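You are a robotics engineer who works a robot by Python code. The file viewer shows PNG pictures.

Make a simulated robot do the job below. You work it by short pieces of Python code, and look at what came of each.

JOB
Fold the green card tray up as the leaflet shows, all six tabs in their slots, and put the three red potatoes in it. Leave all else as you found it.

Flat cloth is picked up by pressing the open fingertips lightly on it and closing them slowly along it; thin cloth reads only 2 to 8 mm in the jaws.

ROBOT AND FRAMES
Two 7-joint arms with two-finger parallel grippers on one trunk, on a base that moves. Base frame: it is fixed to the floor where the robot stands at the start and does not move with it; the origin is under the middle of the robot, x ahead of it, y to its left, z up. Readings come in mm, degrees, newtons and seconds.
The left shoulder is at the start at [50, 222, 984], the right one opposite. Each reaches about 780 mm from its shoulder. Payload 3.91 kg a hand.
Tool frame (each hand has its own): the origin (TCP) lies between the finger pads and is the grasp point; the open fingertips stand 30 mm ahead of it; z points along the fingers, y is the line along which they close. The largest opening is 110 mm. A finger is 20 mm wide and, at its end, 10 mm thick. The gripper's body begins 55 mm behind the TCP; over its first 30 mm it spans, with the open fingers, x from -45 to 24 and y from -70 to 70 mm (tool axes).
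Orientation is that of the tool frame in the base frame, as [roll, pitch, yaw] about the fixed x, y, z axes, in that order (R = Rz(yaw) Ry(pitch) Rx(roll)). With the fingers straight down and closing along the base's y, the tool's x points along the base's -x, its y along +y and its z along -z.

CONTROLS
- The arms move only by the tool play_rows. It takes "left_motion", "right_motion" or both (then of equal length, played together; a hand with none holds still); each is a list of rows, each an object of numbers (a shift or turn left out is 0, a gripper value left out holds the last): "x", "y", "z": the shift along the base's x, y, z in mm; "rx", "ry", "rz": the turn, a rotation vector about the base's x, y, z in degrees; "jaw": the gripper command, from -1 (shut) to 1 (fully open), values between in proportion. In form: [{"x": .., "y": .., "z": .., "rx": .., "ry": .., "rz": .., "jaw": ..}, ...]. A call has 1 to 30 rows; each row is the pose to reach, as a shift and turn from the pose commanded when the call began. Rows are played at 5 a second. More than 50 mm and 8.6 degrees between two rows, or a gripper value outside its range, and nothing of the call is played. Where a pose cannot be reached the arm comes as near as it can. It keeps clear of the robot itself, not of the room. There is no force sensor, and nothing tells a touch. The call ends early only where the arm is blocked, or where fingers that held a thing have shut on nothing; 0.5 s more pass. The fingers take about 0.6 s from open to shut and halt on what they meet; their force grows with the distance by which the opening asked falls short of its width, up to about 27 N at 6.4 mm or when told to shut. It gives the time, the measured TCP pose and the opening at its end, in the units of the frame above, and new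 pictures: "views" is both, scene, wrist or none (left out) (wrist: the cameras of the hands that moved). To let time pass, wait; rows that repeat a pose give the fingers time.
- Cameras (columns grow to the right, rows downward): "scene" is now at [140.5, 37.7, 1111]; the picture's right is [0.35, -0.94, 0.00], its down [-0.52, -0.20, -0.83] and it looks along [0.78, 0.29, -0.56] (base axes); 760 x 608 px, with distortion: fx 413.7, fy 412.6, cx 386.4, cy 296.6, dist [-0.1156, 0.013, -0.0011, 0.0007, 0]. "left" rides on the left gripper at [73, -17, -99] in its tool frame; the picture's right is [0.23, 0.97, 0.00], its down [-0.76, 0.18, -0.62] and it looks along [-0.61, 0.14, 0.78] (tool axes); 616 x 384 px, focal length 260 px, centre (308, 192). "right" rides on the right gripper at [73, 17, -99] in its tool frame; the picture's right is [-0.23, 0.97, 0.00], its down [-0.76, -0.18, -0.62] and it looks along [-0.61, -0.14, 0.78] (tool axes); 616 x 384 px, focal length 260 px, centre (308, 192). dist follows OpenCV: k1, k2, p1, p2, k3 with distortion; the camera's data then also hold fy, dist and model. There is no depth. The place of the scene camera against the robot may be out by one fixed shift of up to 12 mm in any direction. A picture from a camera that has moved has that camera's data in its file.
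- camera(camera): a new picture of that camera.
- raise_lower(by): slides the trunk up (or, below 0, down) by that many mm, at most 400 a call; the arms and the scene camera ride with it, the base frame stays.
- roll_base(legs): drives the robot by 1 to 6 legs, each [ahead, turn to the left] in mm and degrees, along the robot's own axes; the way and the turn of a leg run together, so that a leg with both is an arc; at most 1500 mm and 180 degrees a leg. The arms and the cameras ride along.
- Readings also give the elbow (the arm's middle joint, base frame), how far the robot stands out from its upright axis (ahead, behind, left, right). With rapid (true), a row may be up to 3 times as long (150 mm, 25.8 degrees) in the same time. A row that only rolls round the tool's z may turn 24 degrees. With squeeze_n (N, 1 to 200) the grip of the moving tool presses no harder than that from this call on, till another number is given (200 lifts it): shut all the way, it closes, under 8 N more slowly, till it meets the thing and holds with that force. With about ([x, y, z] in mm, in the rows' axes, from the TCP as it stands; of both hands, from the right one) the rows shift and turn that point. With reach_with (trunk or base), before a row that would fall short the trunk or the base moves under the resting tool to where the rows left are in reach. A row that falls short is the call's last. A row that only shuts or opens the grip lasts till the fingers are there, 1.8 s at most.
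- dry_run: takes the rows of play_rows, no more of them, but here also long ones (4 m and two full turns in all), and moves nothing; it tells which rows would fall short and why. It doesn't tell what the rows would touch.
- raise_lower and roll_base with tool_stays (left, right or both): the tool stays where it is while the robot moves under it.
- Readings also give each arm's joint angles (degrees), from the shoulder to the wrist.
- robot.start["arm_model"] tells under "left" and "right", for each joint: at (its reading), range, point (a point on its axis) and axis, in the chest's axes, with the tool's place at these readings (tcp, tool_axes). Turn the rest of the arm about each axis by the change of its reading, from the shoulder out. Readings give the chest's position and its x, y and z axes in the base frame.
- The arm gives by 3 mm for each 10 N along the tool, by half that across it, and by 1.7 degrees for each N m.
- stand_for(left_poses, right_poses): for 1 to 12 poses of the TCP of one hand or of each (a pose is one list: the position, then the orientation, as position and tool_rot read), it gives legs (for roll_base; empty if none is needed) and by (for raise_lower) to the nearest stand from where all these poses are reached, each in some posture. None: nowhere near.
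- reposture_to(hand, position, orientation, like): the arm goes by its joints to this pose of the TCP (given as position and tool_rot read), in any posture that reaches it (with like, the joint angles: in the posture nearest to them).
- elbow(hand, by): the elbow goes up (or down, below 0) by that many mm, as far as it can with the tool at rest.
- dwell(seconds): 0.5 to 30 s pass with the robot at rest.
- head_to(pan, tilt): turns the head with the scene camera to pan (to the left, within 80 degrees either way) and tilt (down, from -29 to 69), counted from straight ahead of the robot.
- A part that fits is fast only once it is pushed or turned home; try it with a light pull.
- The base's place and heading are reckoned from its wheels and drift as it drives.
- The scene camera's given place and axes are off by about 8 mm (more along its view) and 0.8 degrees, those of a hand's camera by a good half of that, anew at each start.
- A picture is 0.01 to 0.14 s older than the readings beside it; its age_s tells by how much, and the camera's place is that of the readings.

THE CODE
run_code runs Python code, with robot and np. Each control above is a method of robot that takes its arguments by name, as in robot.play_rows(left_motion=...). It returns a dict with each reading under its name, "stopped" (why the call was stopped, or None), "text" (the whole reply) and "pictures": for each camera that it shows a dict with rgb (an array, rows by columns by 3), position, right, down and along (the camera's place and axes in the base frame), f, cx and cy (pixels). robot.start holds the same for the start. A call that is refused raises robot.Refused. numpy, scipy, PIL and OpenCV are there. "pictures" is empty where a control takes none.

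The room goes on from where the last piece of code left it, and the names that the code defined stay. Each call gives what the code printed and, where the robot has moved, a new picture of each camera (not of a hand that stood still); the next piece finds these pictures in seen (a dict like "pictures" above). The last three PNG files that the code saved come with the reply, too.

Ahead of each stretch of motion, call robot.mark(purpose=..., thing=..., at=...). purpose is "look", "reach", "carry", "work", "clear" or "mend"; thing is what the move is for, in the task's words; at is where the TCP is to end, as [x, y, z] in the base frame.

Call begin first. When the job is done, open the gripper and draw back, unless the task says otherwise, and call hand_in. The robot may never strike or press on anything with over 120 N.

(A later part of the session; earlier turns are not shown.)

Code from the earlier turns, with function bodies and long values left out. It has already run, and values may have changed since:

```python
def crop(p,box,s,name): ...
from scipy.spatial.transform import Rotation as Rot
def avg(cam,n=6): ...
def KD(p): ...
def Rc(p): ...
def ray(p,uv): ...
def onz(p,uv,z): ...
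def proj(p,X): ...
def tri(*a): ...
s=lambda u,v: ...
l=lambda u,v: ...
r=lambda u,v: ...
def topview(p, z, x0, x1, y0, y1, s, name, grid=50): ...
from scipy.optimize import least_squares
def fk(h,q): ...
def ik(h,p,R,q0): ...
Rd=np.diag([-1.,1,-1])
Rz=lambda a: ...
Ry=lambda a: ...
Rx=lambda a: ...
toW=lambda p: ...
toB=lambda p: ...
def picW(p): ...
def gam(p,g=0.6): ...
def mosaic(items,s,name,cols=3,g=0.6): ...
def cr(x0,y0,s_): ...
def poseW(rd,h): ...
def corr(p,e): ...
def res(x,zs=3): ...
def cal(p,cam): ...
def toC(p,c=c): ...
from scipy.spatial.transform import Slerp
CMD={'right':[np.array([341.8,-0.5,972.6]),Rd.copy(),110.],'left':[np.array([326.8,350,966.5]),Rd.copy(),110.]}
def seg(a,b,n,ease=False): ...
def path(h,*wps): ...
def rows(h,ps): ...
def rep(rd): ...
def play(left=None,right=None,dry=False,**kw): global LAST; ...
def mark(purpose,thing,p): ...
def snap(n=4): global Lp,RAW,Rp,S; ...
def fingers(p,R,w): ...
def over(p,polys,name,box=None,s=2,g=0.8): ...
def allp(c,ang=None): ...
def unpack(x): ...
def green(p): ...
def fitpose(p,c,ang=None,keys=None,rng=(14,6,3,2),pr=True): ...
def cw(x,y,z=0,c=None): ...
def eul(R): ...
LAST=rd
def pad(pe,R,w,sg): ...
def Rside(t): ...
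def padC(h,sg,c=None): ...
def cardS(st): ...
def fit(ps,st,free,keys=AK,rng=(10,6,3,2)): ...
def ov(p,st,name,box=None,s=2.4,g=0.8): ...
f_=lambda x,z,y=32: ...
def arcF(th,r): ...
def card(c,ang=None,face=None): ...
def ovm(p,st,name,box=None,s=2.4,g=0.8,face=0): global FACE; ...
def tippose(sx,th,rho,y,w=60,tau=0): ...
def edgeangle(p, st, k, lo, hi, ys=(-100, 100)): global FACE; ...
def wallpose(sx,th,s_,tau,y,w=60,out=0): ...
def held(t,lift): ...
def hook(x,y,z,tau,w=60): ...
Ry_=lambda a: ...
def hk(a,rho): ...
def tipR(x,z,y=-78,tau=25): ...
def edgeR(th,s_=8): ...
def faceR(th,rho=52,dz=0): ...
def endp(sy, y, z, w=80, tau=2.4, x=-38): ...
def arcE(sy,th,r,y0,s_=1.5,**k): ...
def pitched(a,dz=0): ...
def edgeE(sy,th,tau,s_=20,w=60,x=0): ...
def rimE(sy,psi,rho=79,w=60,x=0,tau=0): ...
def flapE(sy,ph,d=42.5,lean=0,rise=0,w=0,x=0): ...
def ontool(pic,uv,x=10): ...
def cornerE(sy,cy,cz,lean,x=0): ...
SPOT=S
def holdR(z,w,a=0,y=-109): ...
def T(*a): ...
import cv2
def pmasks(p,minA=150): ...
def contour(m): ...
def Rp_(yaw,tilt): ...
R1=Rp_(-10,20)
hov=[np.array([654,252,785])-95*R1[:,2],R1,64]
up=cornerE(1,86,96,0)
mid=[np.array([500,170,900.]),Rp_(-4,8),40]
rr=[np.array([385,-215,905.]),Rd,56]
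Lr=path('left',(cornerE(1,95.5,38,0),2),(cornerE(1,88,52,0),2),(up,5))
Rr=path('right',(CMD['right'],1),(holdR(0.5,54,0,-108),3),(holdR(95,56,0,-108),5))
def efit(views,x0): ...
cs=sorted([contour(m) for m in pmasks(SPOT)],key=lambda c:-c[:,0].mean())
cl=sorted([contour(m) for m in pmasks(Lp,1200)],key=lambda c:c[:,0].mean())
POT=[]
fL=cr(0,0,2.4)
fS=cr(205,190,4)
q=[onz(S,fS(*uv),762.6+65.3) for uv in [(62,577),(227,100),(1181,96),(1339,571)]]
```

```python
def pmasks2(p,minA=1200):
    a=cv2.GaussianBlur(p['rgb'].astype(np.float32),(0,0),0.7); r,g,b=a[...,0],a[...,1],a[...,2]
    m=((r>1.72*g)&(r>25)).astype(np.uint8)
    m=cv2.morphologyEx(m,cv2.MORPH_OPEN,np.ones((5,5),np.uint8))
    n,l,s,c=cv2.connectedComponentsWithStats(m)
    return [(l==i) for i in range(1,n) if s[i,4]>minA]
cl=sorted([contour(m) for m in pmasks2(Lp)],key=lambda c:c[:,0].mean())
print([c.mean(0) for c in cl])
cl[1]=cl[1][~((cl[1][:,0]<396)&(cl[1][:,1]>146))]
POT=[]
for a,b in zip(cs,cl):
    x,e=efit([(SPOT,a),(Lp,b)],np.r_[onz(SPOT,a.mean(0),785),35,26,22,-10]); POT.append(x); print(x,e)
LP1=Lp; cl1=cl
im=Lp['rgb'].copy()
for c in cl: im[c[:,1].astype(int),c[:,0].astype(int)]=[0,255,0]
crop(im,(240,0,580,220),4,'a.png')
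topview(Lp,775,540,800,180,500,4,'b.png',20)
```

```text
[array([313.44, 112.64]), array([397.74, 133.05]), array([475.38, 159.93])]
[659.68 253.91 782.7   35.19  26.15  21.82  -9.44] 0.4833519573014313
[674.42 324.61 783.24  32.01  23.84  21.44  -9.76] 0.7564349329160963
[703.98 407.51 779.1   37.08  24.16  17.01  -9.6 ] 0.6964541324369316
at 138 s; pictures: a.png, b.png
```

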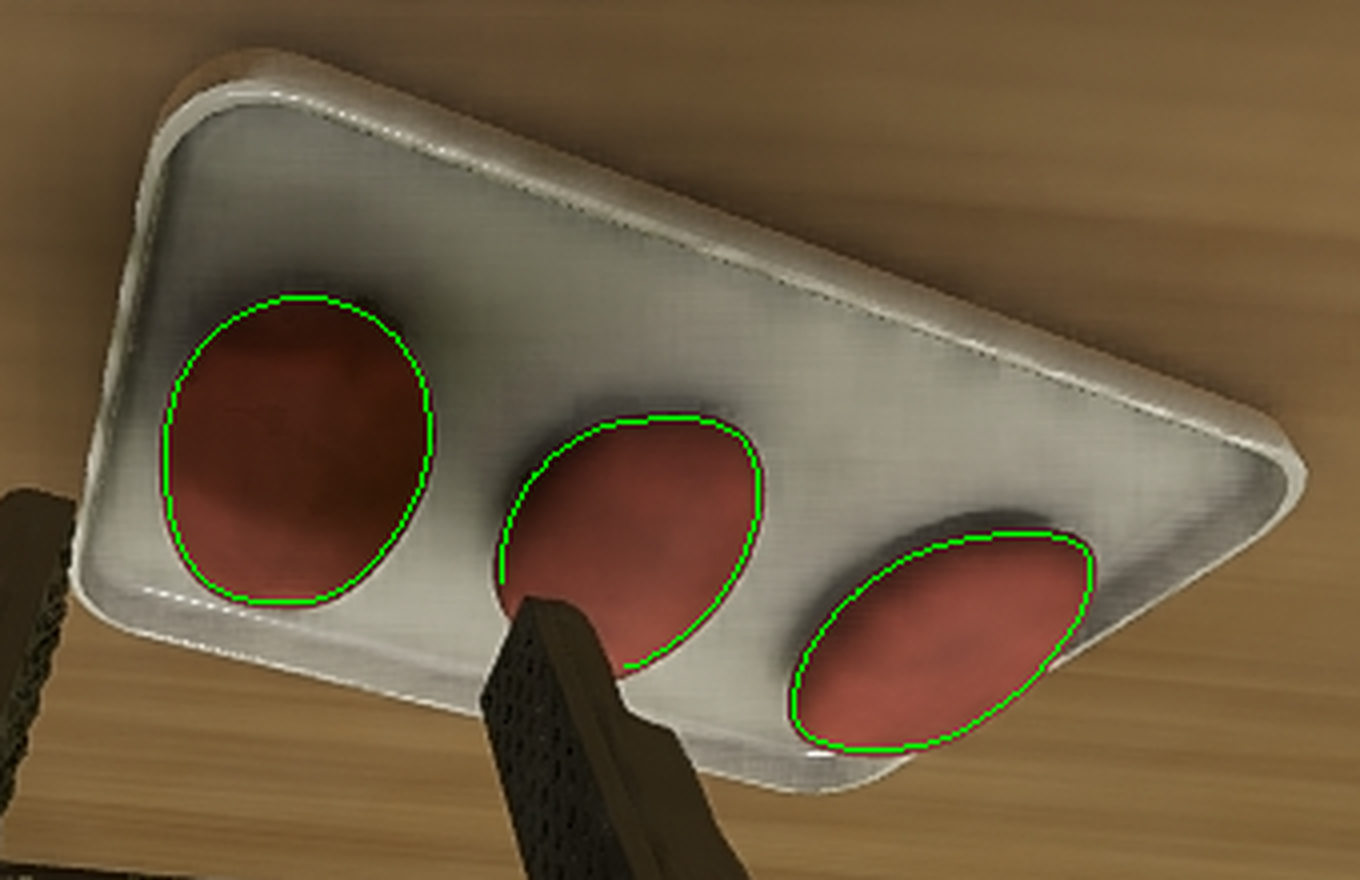

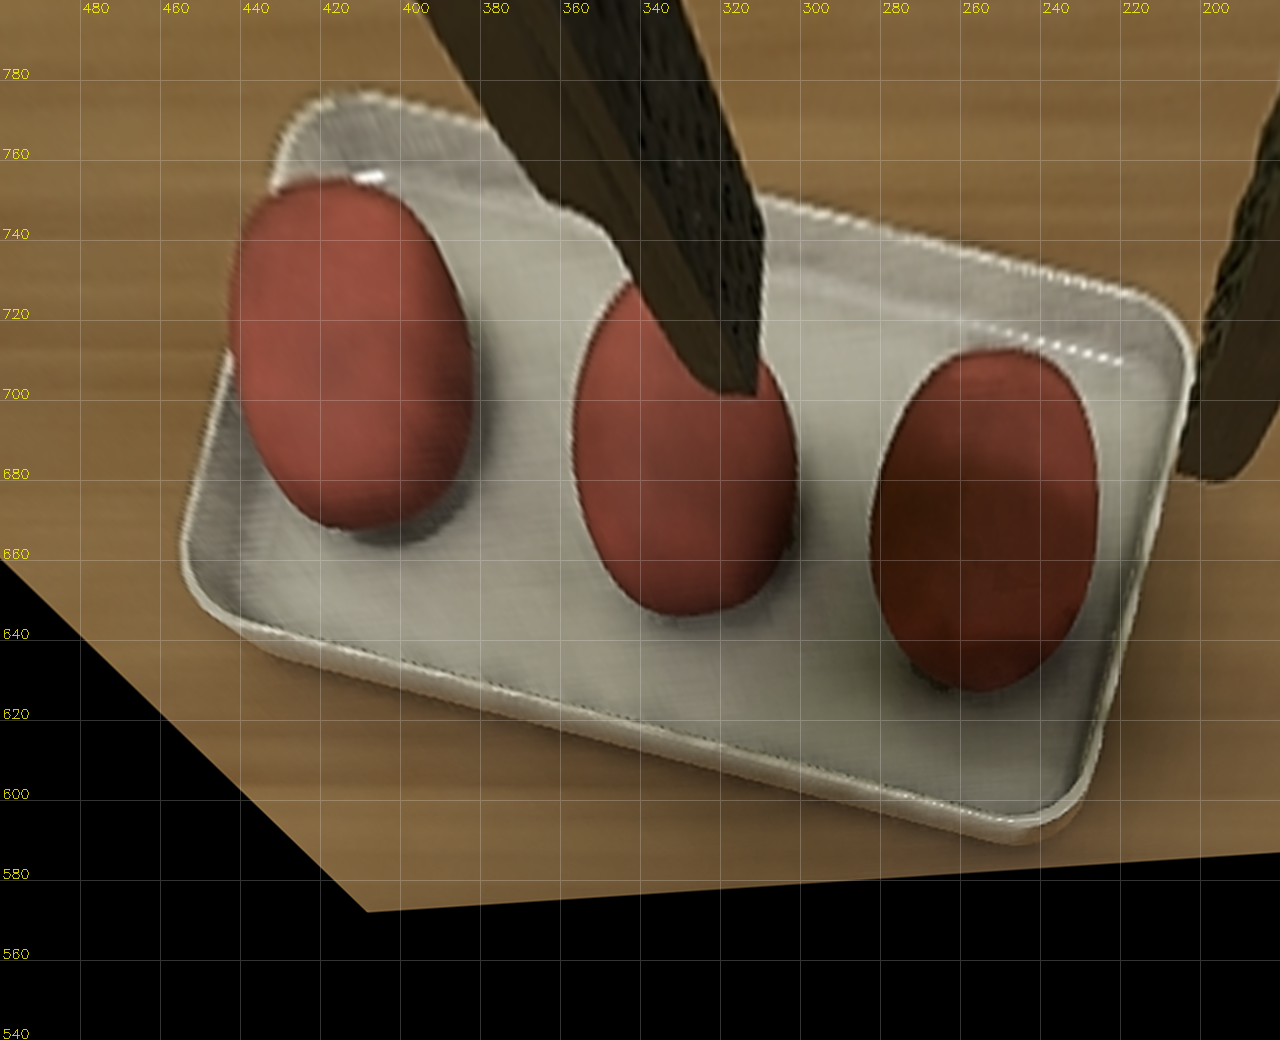

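```python
C=np.array([423.6,6.4,762.6,0.2])
R1=Rp_(-11,15); c1=np.array([660,256,783.])
pre=[c1-62*R1[:,2],R1,60]; g=[c1-17*R1[:,2],R1,60]; gc=[g[0]+[-0.3,-1.6,0],R1,0]
Lr=path('left',(pre,3))+seg(pre,g,5,True)
play(left=Lr,dry=True)
mark('reach','first red potato',g[0])
play(left=Lr)
snap(2); crop(gam(Lp,0.7),(0,0,616,384),2.4,'b.png')
e=poseW(LAST,'left')[0]-g[0]
if e[2]<2.5:
    play(left=[gc],squeeze_n=16)
```

```text
every row is in reach
left [655.35 256.78 805.3 ] err [-0.33 -0.06  5.88] rot [-0.55 -0.3  -0.43] w 61.3 [ 92.  26. -95.  44.  93. -73.   7.]
right [ 385.54 -215.24  906.2 ] err [ 0.54 -0.24  1.2 ] rot [-0.   0.1  0.3] w 54.8 [ 109.   54.  -91.  114.  -74.   99. -120.]
t 140.4 stopped None chest [ -1.41   0.24 985.7 ]
at 140 s; pictures: scene, left, b.png
```

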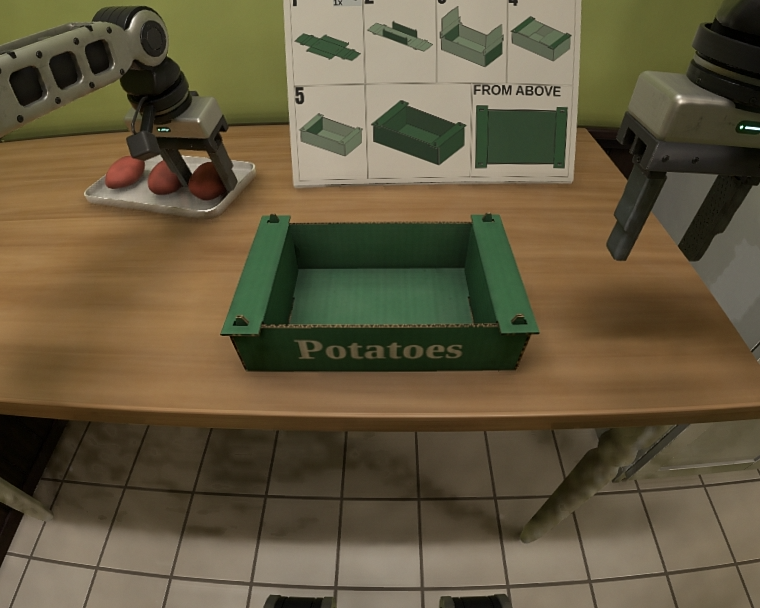

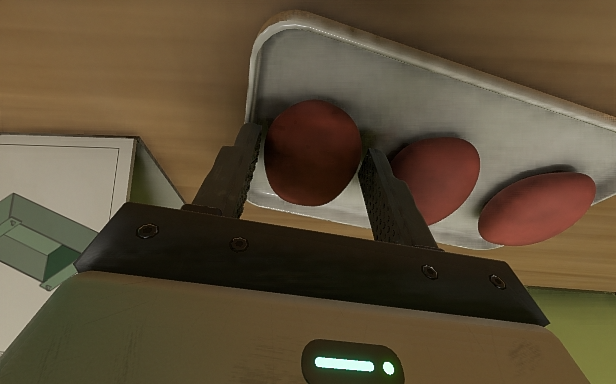

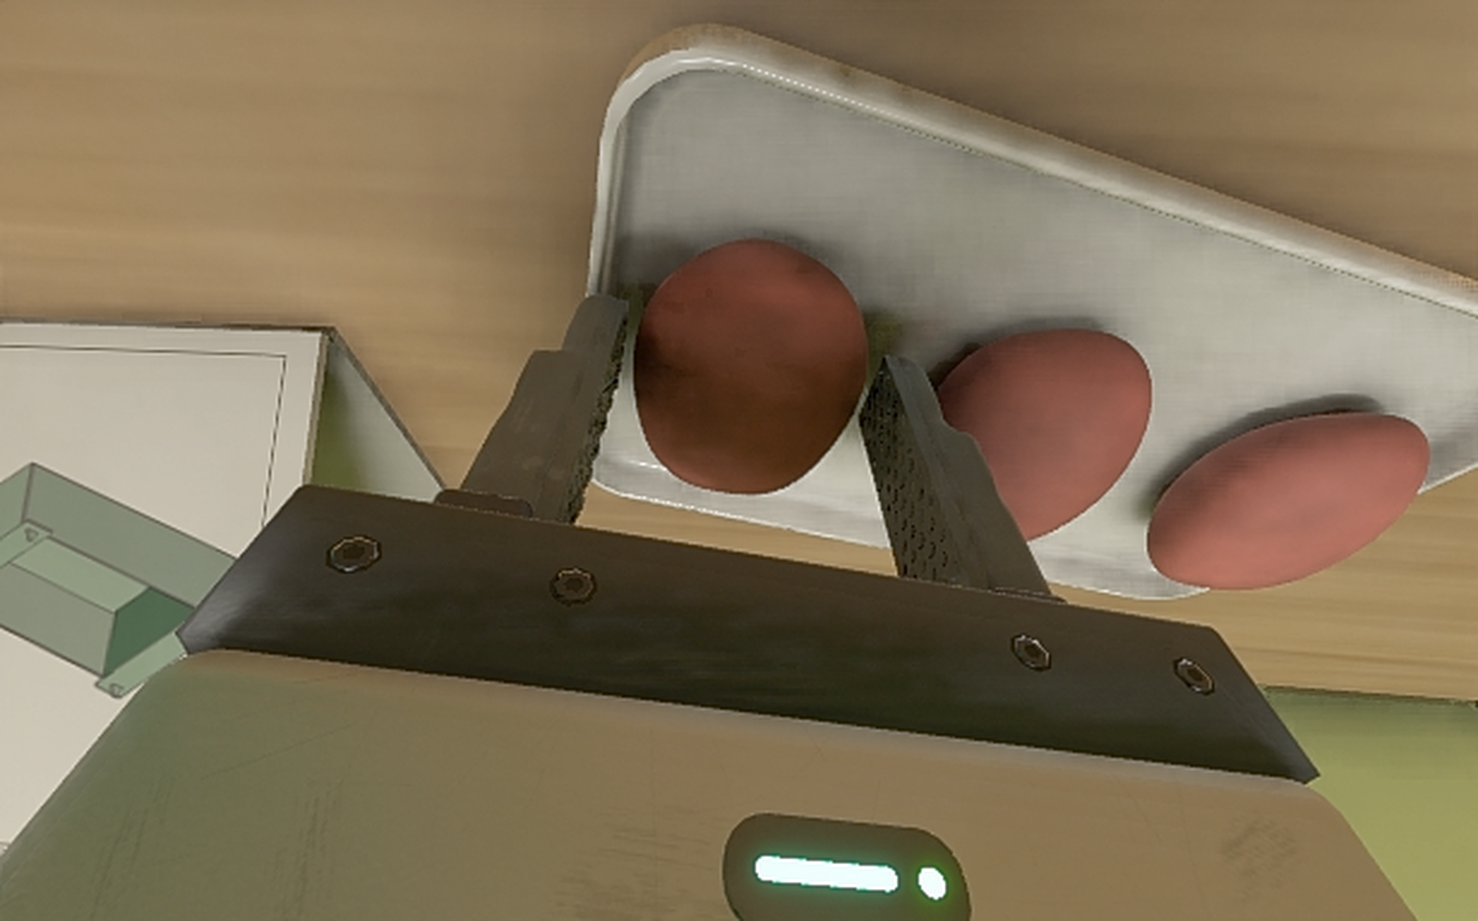

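```python
cl2=sorted([contour(m) for m in pmasks2(Lp)],key=lambda c:c[:,0].mean()); LP2=Lp
print([c.mean(0) for c in cl2])
if len(cl2)==3:
    cl2[1]=cl2[1][~((cl2[1][:,0]<432)&(cl2[1][:,1]>158))]
    for i in range(3): print(*efit([(SPOT,cs[i]),(LP1,cl1[i]),(LP2,cl2[i])],POT[i]))
yv=R1[:,1]
a=[g[0]+[0,0,7.5]+1.0*yv,R1,56]; b=[g[0]+[0,0,7]+2.5*yv,R1,56]; c_=[g[0]+[0,0,2]+2.5*yv,R1,56]
mark('mend','first red potato',c_[0])
play(left=[a,b]+seg(b,c_,2))
mark('reach','first red potato',c_[0])
play(left=[[c_[0],R1,0]],squeeze_n=16)
snap(2); crop(gam(Lp,0.7),(0,0,616,384),2.4,'b.png')
```

```text
[array([311.6 , 152.97]), array([437.44, 174.23]), array([537.02, 208.73])]
[659.58 253.52 782.99  34.93  25.92  22.01  -9.17] 0.7387962719806618
[676.54 325.01 781.78  33.01  24.38  20.56  -4.28] 0.89921123842464
[707.55 409.45 776.49  37.78  24.36  17.79  -9.98] 0.6867409876426643
left [656.3  260.82 801.7 ] err [0.14 1.52 0.28] rot [-0.06  0.21  0.07] w 56.2 [ 92.  26. -95.  43.  92. -74.   6.]
right [ 385.64 -213.89  904.9 ] err [ 0.64  1.11 -0.1 ] rot [-0.1  0.2  0.3] w 54.8 [ 109.   55.  -91.  114.  -74.   99. -120.]
t 141.8 stopped None chest [  0.69   0.37 985.3 ]
left [656.3  260.82 802.1 ] err [0.14 1.52 0.68] rot [-0.06  0.21  0.07] w 53.1 [ 92.  26. -95.  43.  92. -74.   6.]
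right [ 385.74 -213.92  904.9 ] err [ 0.74  1.08 -0.1 ] rot [-0.1  0.2  0.3] w 54.8 [ 109.   55.  -91.  114.  -74.   99. -120.]
t 142.4 stopped None chest [  0.69   0.37 985.3 ]
at 142 s; pictures: scene, left, b.png
```

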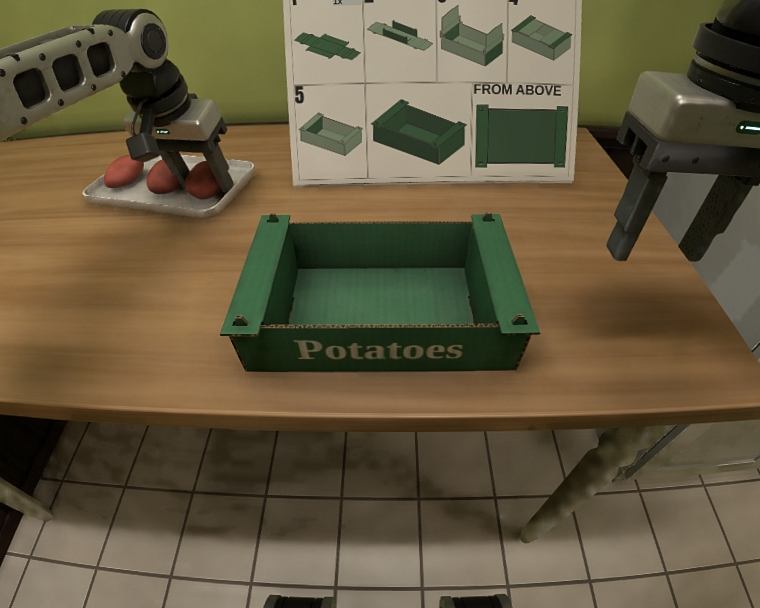

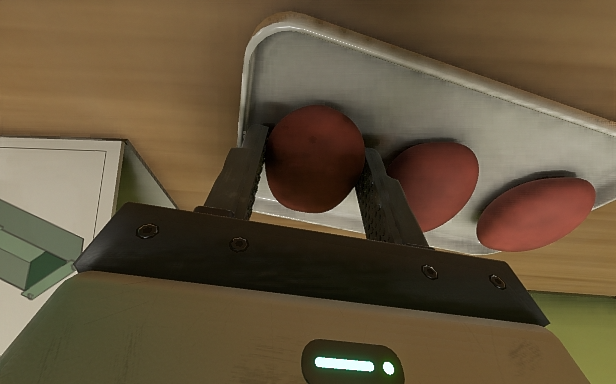

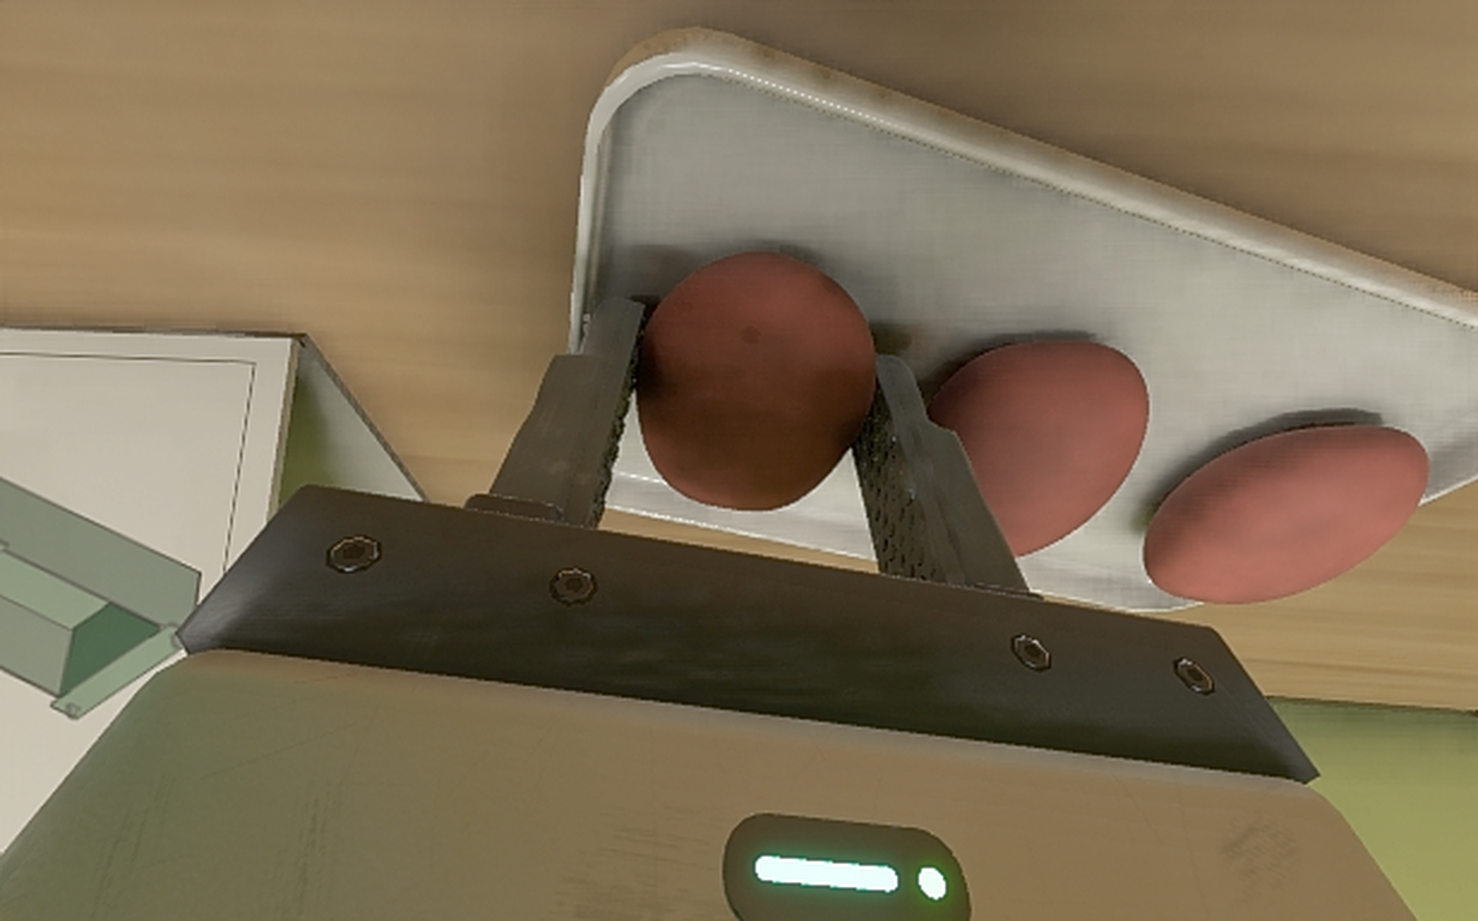

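```python
from scipy.interpolate import PchipInterpolator
def flow(h,wps,n):
    W=[CMD[h]]+list(wps); P=np.array([w[0] for w in W],float)
    s=np.r_[0,np.cumsum(np.linalg.norm(np.diff(P,axis=0),axis=1))]; s/=s[-1]
    f=PchipInterpolator(s,P); sl=Slerp(s,Rot.from_matrix([w[1] for w in W]))
    t=np.arange(1,n+1)/n; t=np.clip(0.3*t+0.7*(3*t*t-2*t**3),0,1)
    return [[f(u),sl(u).as_matrix(),float(np.interp(u,s,[w[2] for w in W]))] for u in t]
Rq=Rp_(0,15); pl=cw(21,-41,40.3)
Lr=flow('left',[[np.array([645,260,845.]),R1,0],[np.array([570,205,895.]),Rp_(-8,15),0],[pl+[8,25,95],Rq,0],[pl+[0,0,60],Rq,0],[pl,Rq,0]],24)
for r_ in Lr: print(r_[0].round())
play(left=Lr,dry=True)
mark('carry','first red potato',pl)
play(left=Lr)
snap(2); crop(gam(Lp,0.7),(0,0,616,384),2.4,'b.png'); crop(gam(S,0.7),(205,170,565,380),4,'c.png')
```

```text
[655. 260. 810.]
[653. 260. 823.]
[649. 260. 836.]
[643. 260. 849.]
[632. 255. 862.]
[615. 244. 875.]
[596. 229. 887.]
[577. 212. 894.]
[561. 194. 895.]
[545. 173. 896.]
[529. 148. 897.]
[513. 122. 897.]
[498.  94. 897.]
[485.  67. 898.]
[473.  41. 898.]
[463.  18. 898.]
[456.  -1. 898.]
[450. -18. 894.]
[445. -32. 873.]
[445. -35. 855.]
[445. -35. 838.]
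[445. -35. 824.]
[445. -35. 812.]
[445. -35. 803.]
every row is in reach
left [444.37 -31.6  801.9 ] err [-0.37  2.92 -1.  ] rot [ 0.   0.  -0.3] w 53.1 [ 102.    8. -102.   94.   86.  -77.   86.]
right [ 385.74 -213.92  904.9 ] err [ 0.74  1.08 -0.1 ] rot [-0.1  0.2  0.3] w 54.8 [ 109.   54.  -90.  114.  -74.   99. -120.]
t 147.7 stopped None chest [  0.27   1.51 984.4 ]
at 148 s; pictures: scene, left, b.png, c.png
```

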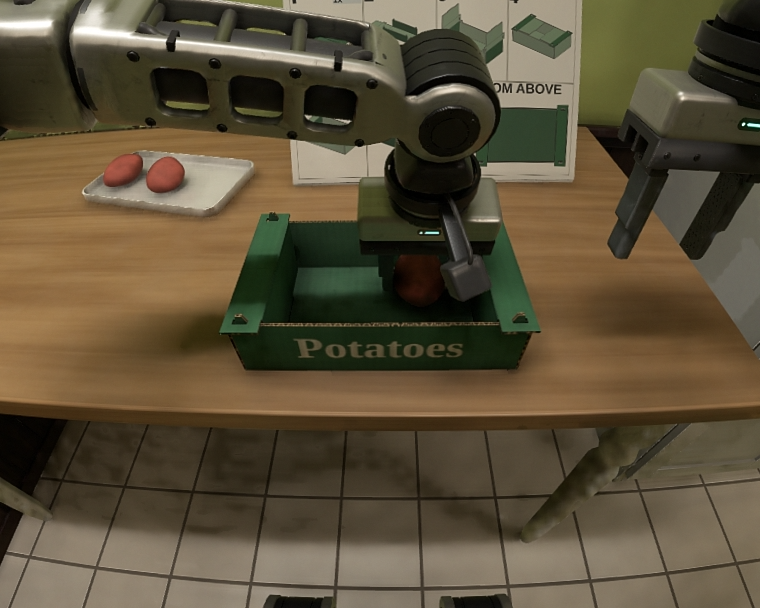

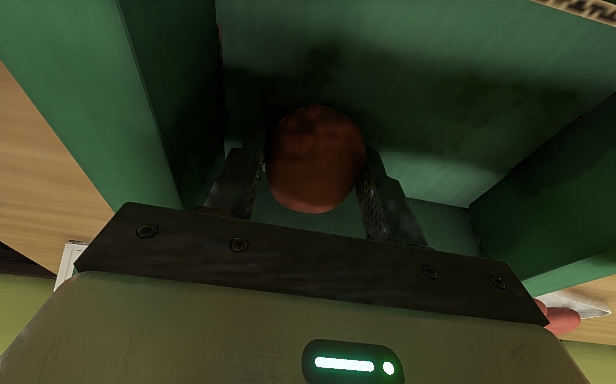

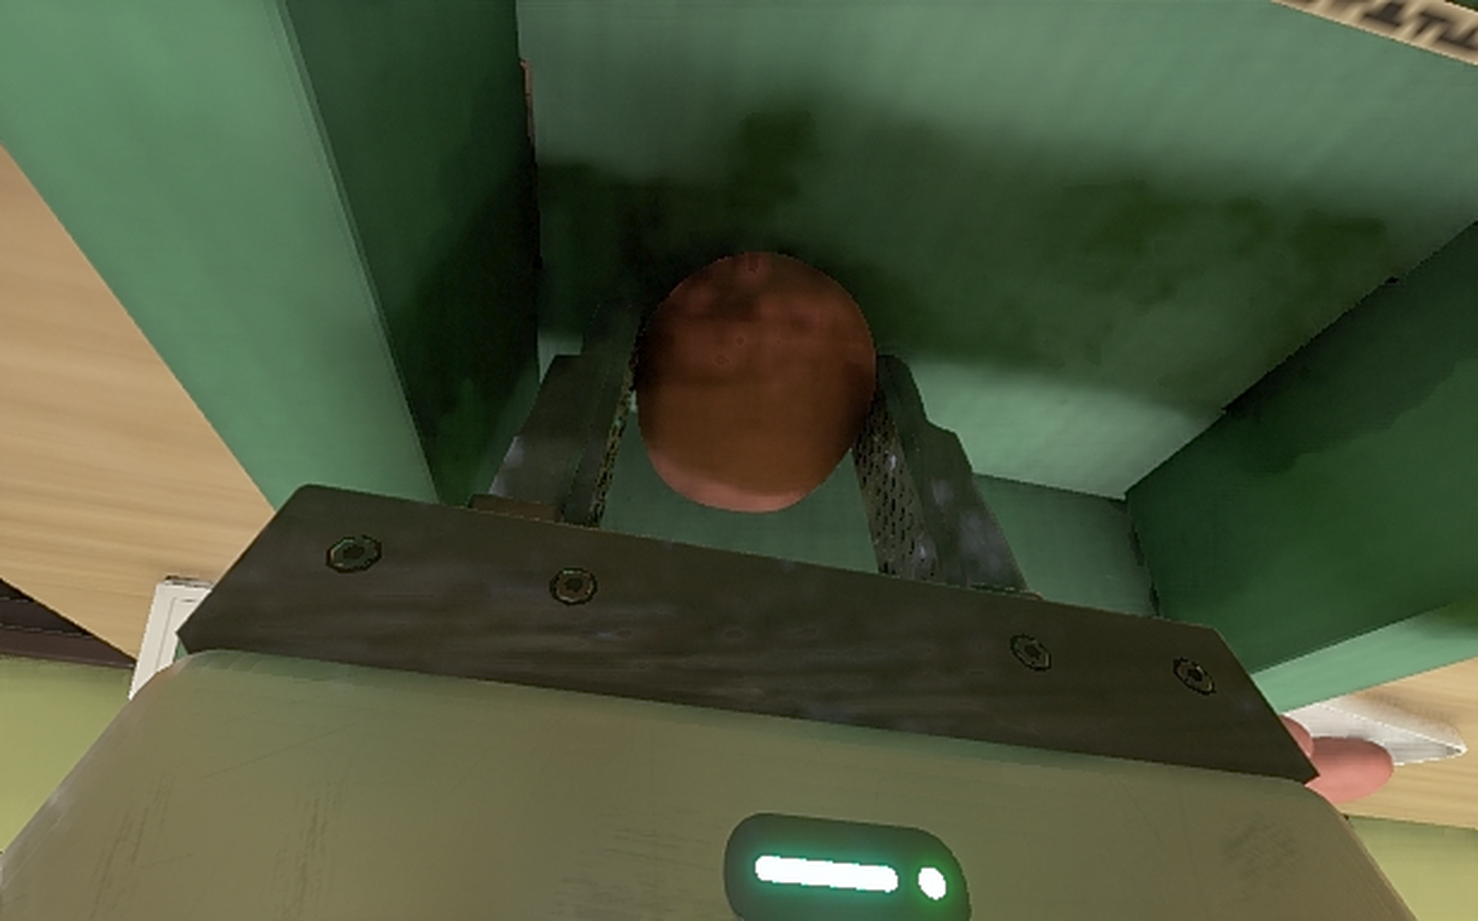

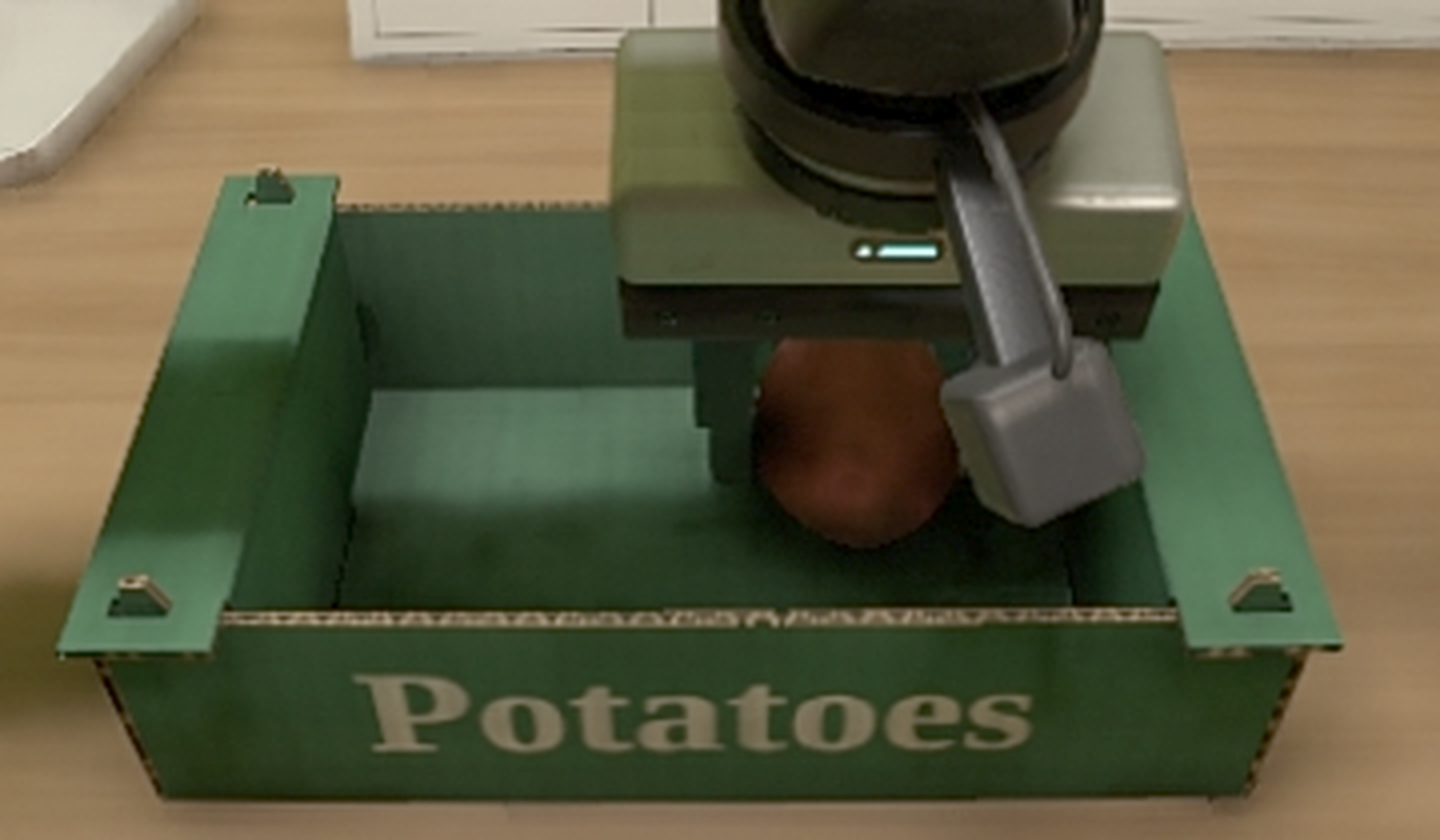

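```python
mark('clear','first red potato',pl+[0,0,90])
play(left=[[pl,Rq,63]])
R2=Rp_(-6,21); c2=np.array([675.5,325,782.])
pre=[c2-68*R2[:,2],R2,64]
Lr=flow('left',[[pl+[0,0,55],Rq,63],[pl+[10,22,92],Rq,63],[np.array([560,215,893.]),Rp_(-3,19),64],[c2-100*R2[:,2]+[0,-8,0],R2,64],pre],20)
play(left=Lr+[[c2-14*R2[:,2],R2,64]],dry=True)
mark('reach','second red potato',c2-14*R2[:,2])
play(left=Lr)
snap(4); crop(gam(Lp,0.7),(0,0,616,384),2.4,'b.png')
cl3=sorted([contour(m) for m in pmasks2(Lp)],key=lambda c:c[:,0].mean()); LP3=Lp
print([c.mean(0) for c in cl3])
if len(cl3)==2:
    for i in (1,2): print(*efit([(SPOT,cs[i]),(LP1,cl1[i]),(LP3,cl3[i-1])],POT[i]))
topview(Lp,775,540,800,180,500,4,'c.png',20)
```

```text
left [444.33 -31.7  801.8 ] err [-0.41  2.83 -1.1 ] rot [-0.   0.   0.1] w 63.1 [ 102.    8. -102.   94.   86.  -77.   87.]
right [ 385.64 -213.89  904.9 ] err [ 0.64  1.11 -0.1 ] rot [-0.1  0.2  0.3] w 54.8 [ 109.   54.  -90.  114.  -74.   99. -120.]
t 148.2 stopped None chest [  0.27   1.51 984.4 ]
every row is in reach
left [651.72 328.02 845.7 ] err [0.45 0.47 0.22] rot [ 0.09 -0.01 -0.06] w 63.1 [ 97.  36. -97.  50.  93. -71.   8.]
right [ 385.64 -213.89  904.9 ] err [ 0.64  1.11 -0.1 ] rot [-0.1  0.1  0.3] w 54.8 [ 109.   54.  -91.  114.  -74.   99. -120.]
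t 152.6 stopped None chest [  0.73  -1.15 984.3 ]
[array([316.94, 122.73]), array([419.41, 153.23])]
[677.71 327.13 780.36  33.12  24.27  20.96  -8.1 ] 0.9287640804711994
[702.54 407.   779.52  37.03  23.46  17.28 -10.97] 1.6065187943632049
at 153 s; pictures: scene, left, b.png, c.png
```

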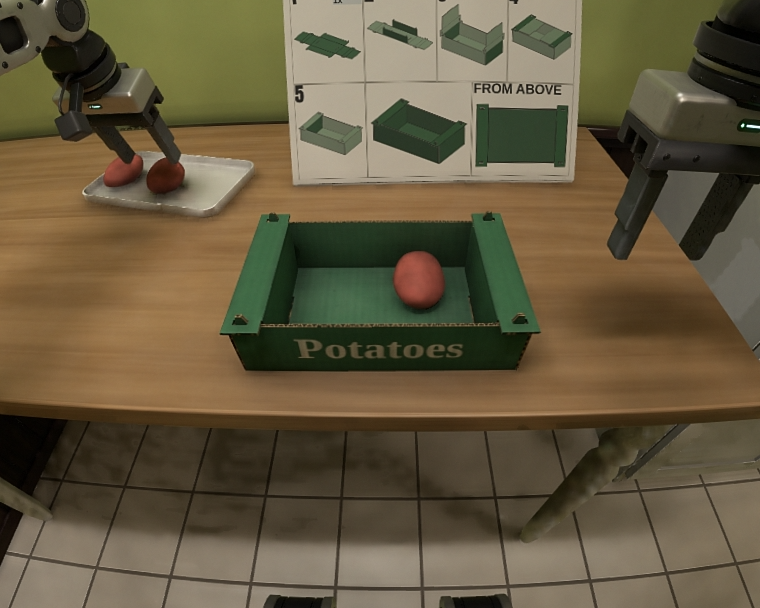

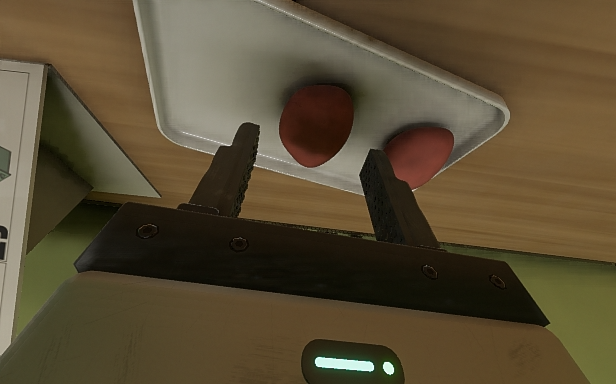

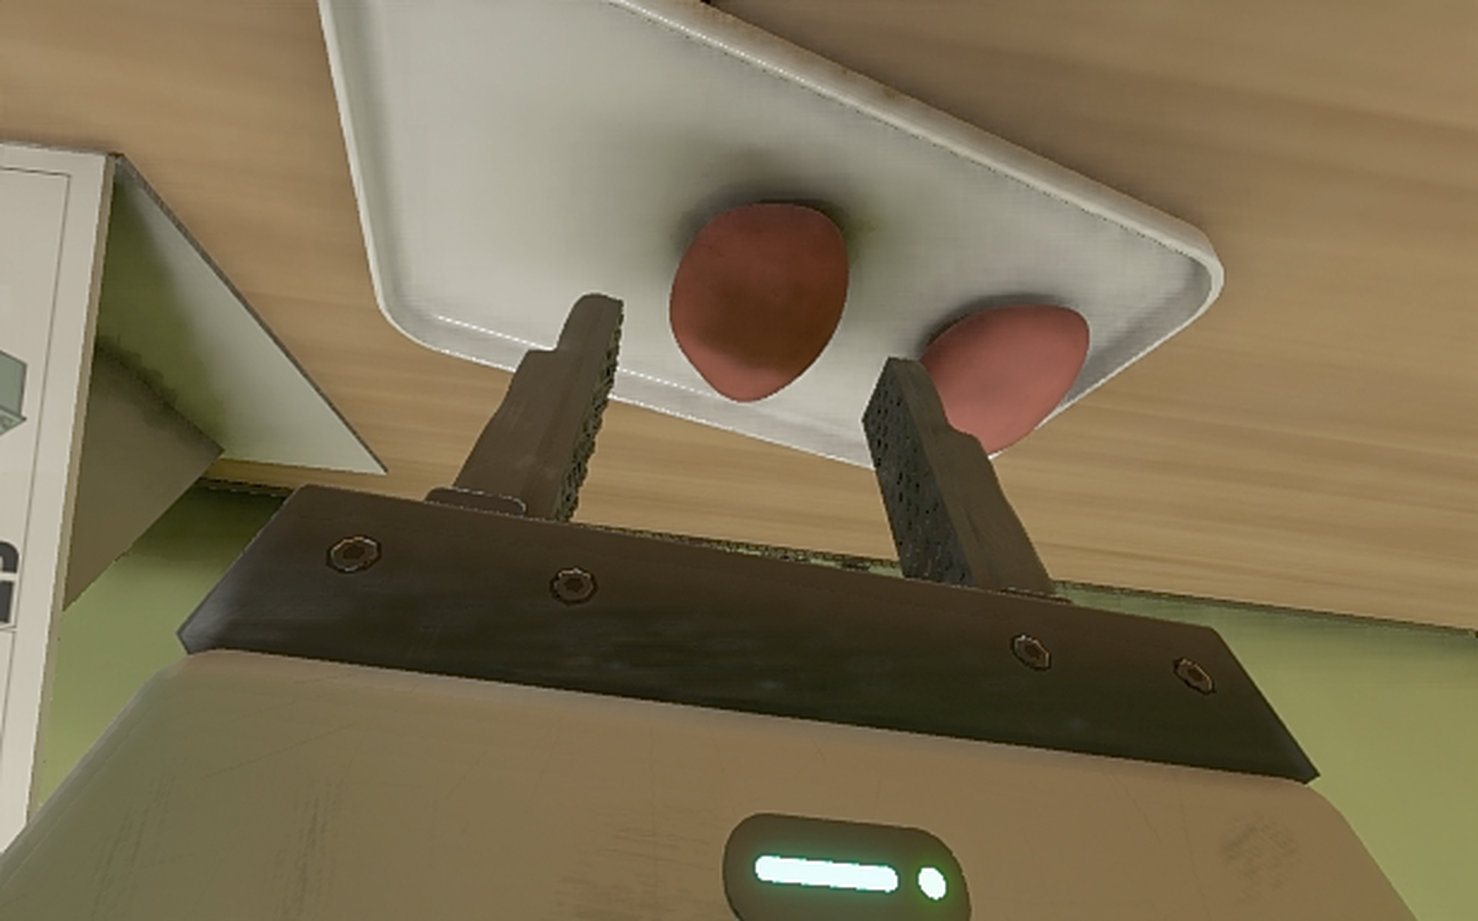

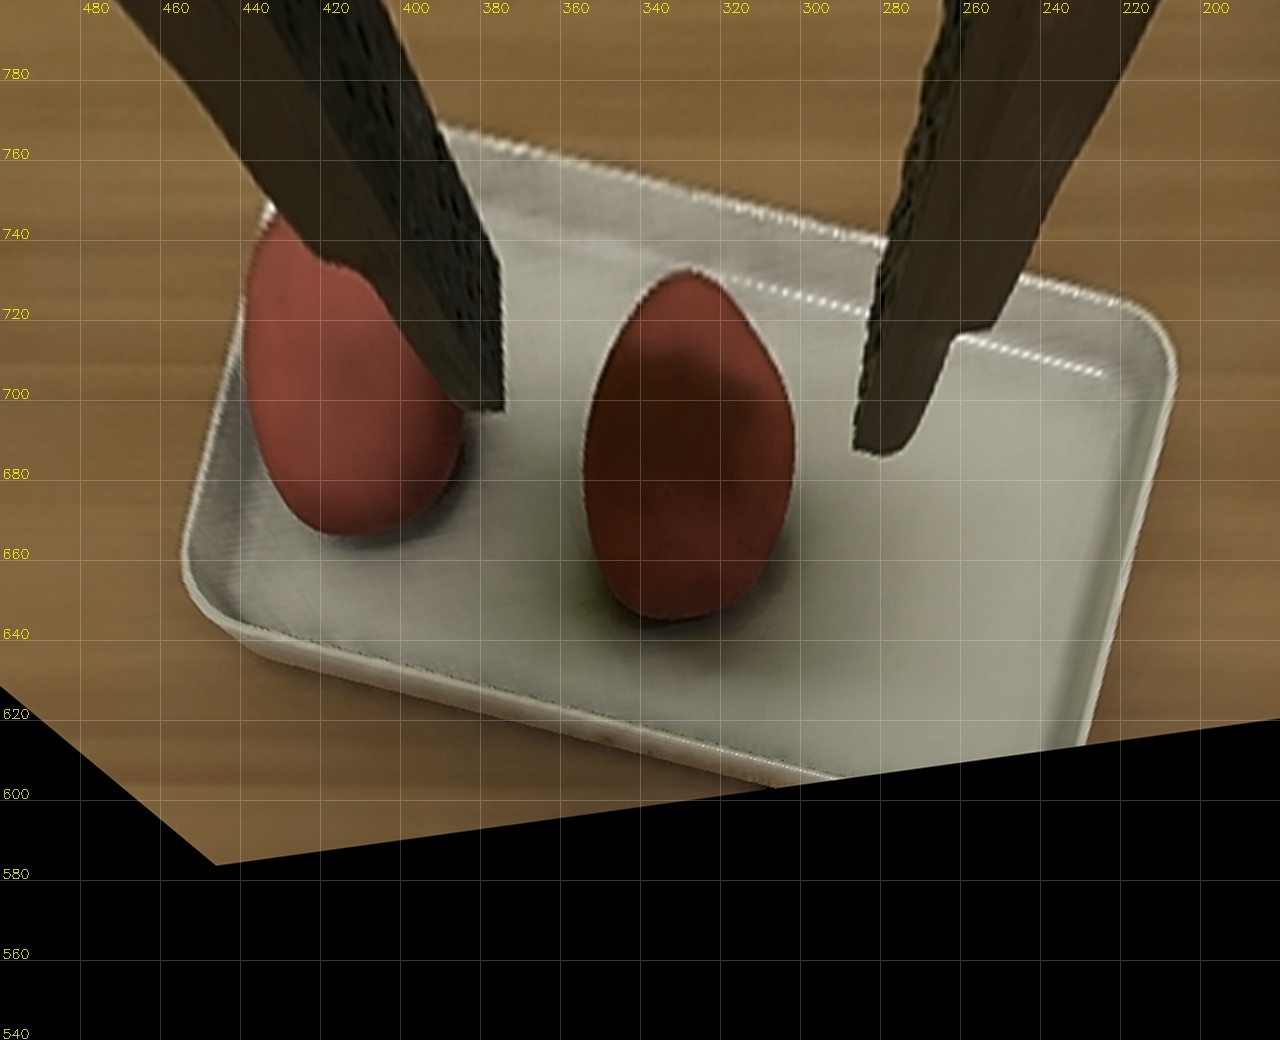

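```python
c2=np.array([677,327,781.]); g=[c2-18*R2[:,2],R2,62]
mark('reach','second red potato',g[0])
play(left=seg(CMD['left'],g,5,True))
play(left=[[g[0],R2,0]],squeeze_n=16)
snap(4); LP4=Lp; crop(gam(Lp,0.7),(0,0,616,384),2.4,'a.png')
if 40<LAST['left_width']<56:
    pl=cw(23,45,36.5)
    Lr=flow('left',[[g[0]+[-12,0,45],R2,0],[np.array([575,250,890.]),Rp_(-4,18),0],[pl+[10,25,95],Rq,0],[pl+[0,0,62],Rq,0],[pl,Rq,0]],23)
    mark('carry','second red potato',pl)
    play(left=Lr)
    snap(4); crop(gam(Lp,0.7),(0,0,616,384),2.4,'b.png'); crop(gam(S,0.7),(205,170,565,380),4,'c.png')
```

```text
left [670.27 328.42 798.7 ] err [-0.32  0.75  0.9 ] rot [ 0.09 -0.01 -0.06] w 63.1 [ 91.  31. -96.  40.  93. -66.   3.]
right [ 385.64 -213.89  904.9 ] err [ 0.64  1.11 -0.1 ] rot [-0.1  0.1  0.3] w 54.8 [ 109.   54.  -91.  114.  -74.   99. -120.]
t 154.1 stopped None chest [  0.73  -1.15 984.3 ]
left [670.32 328.29 798.7 ] err [-0.26  0.62  0.9 ] rot [ 0.09 -0.01 -0.06] w 49.8 [ 91.  31. -96.  40.  93. -66.   3.]
right [ 385.64 -213.89  904.8 ] err [ 0.64  1.11 -0.2 ] rot [-0.1  0.2  0.3] w 54.8 [ 109.   54.  -91.  114.  -74.   99. -120.]
t 154.8 stopped None chest [  0.73  -1.15 984.3 ]
left [445.71  52.19 798.4 ] err [-0.73  0.71 -0.7 ] rot [ 0.1  -0.   -0.27] w 49.4 [ 102.   24. -104.  106.   83.  -76.   82.]
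right [ 385.7  -214.01  904.9 ] err [ 0.7   0.99 -0.1 ] rot [-0.1  0.1  0.3] w 54.8 [ 109.   55.  -91.  114.  -74.   99. -120.]
t 159.9 stopped None chest [  0.73  -1.15 984.8 ]
at 160 s; pictures: scene, left, a.png, b.png, c.png
```

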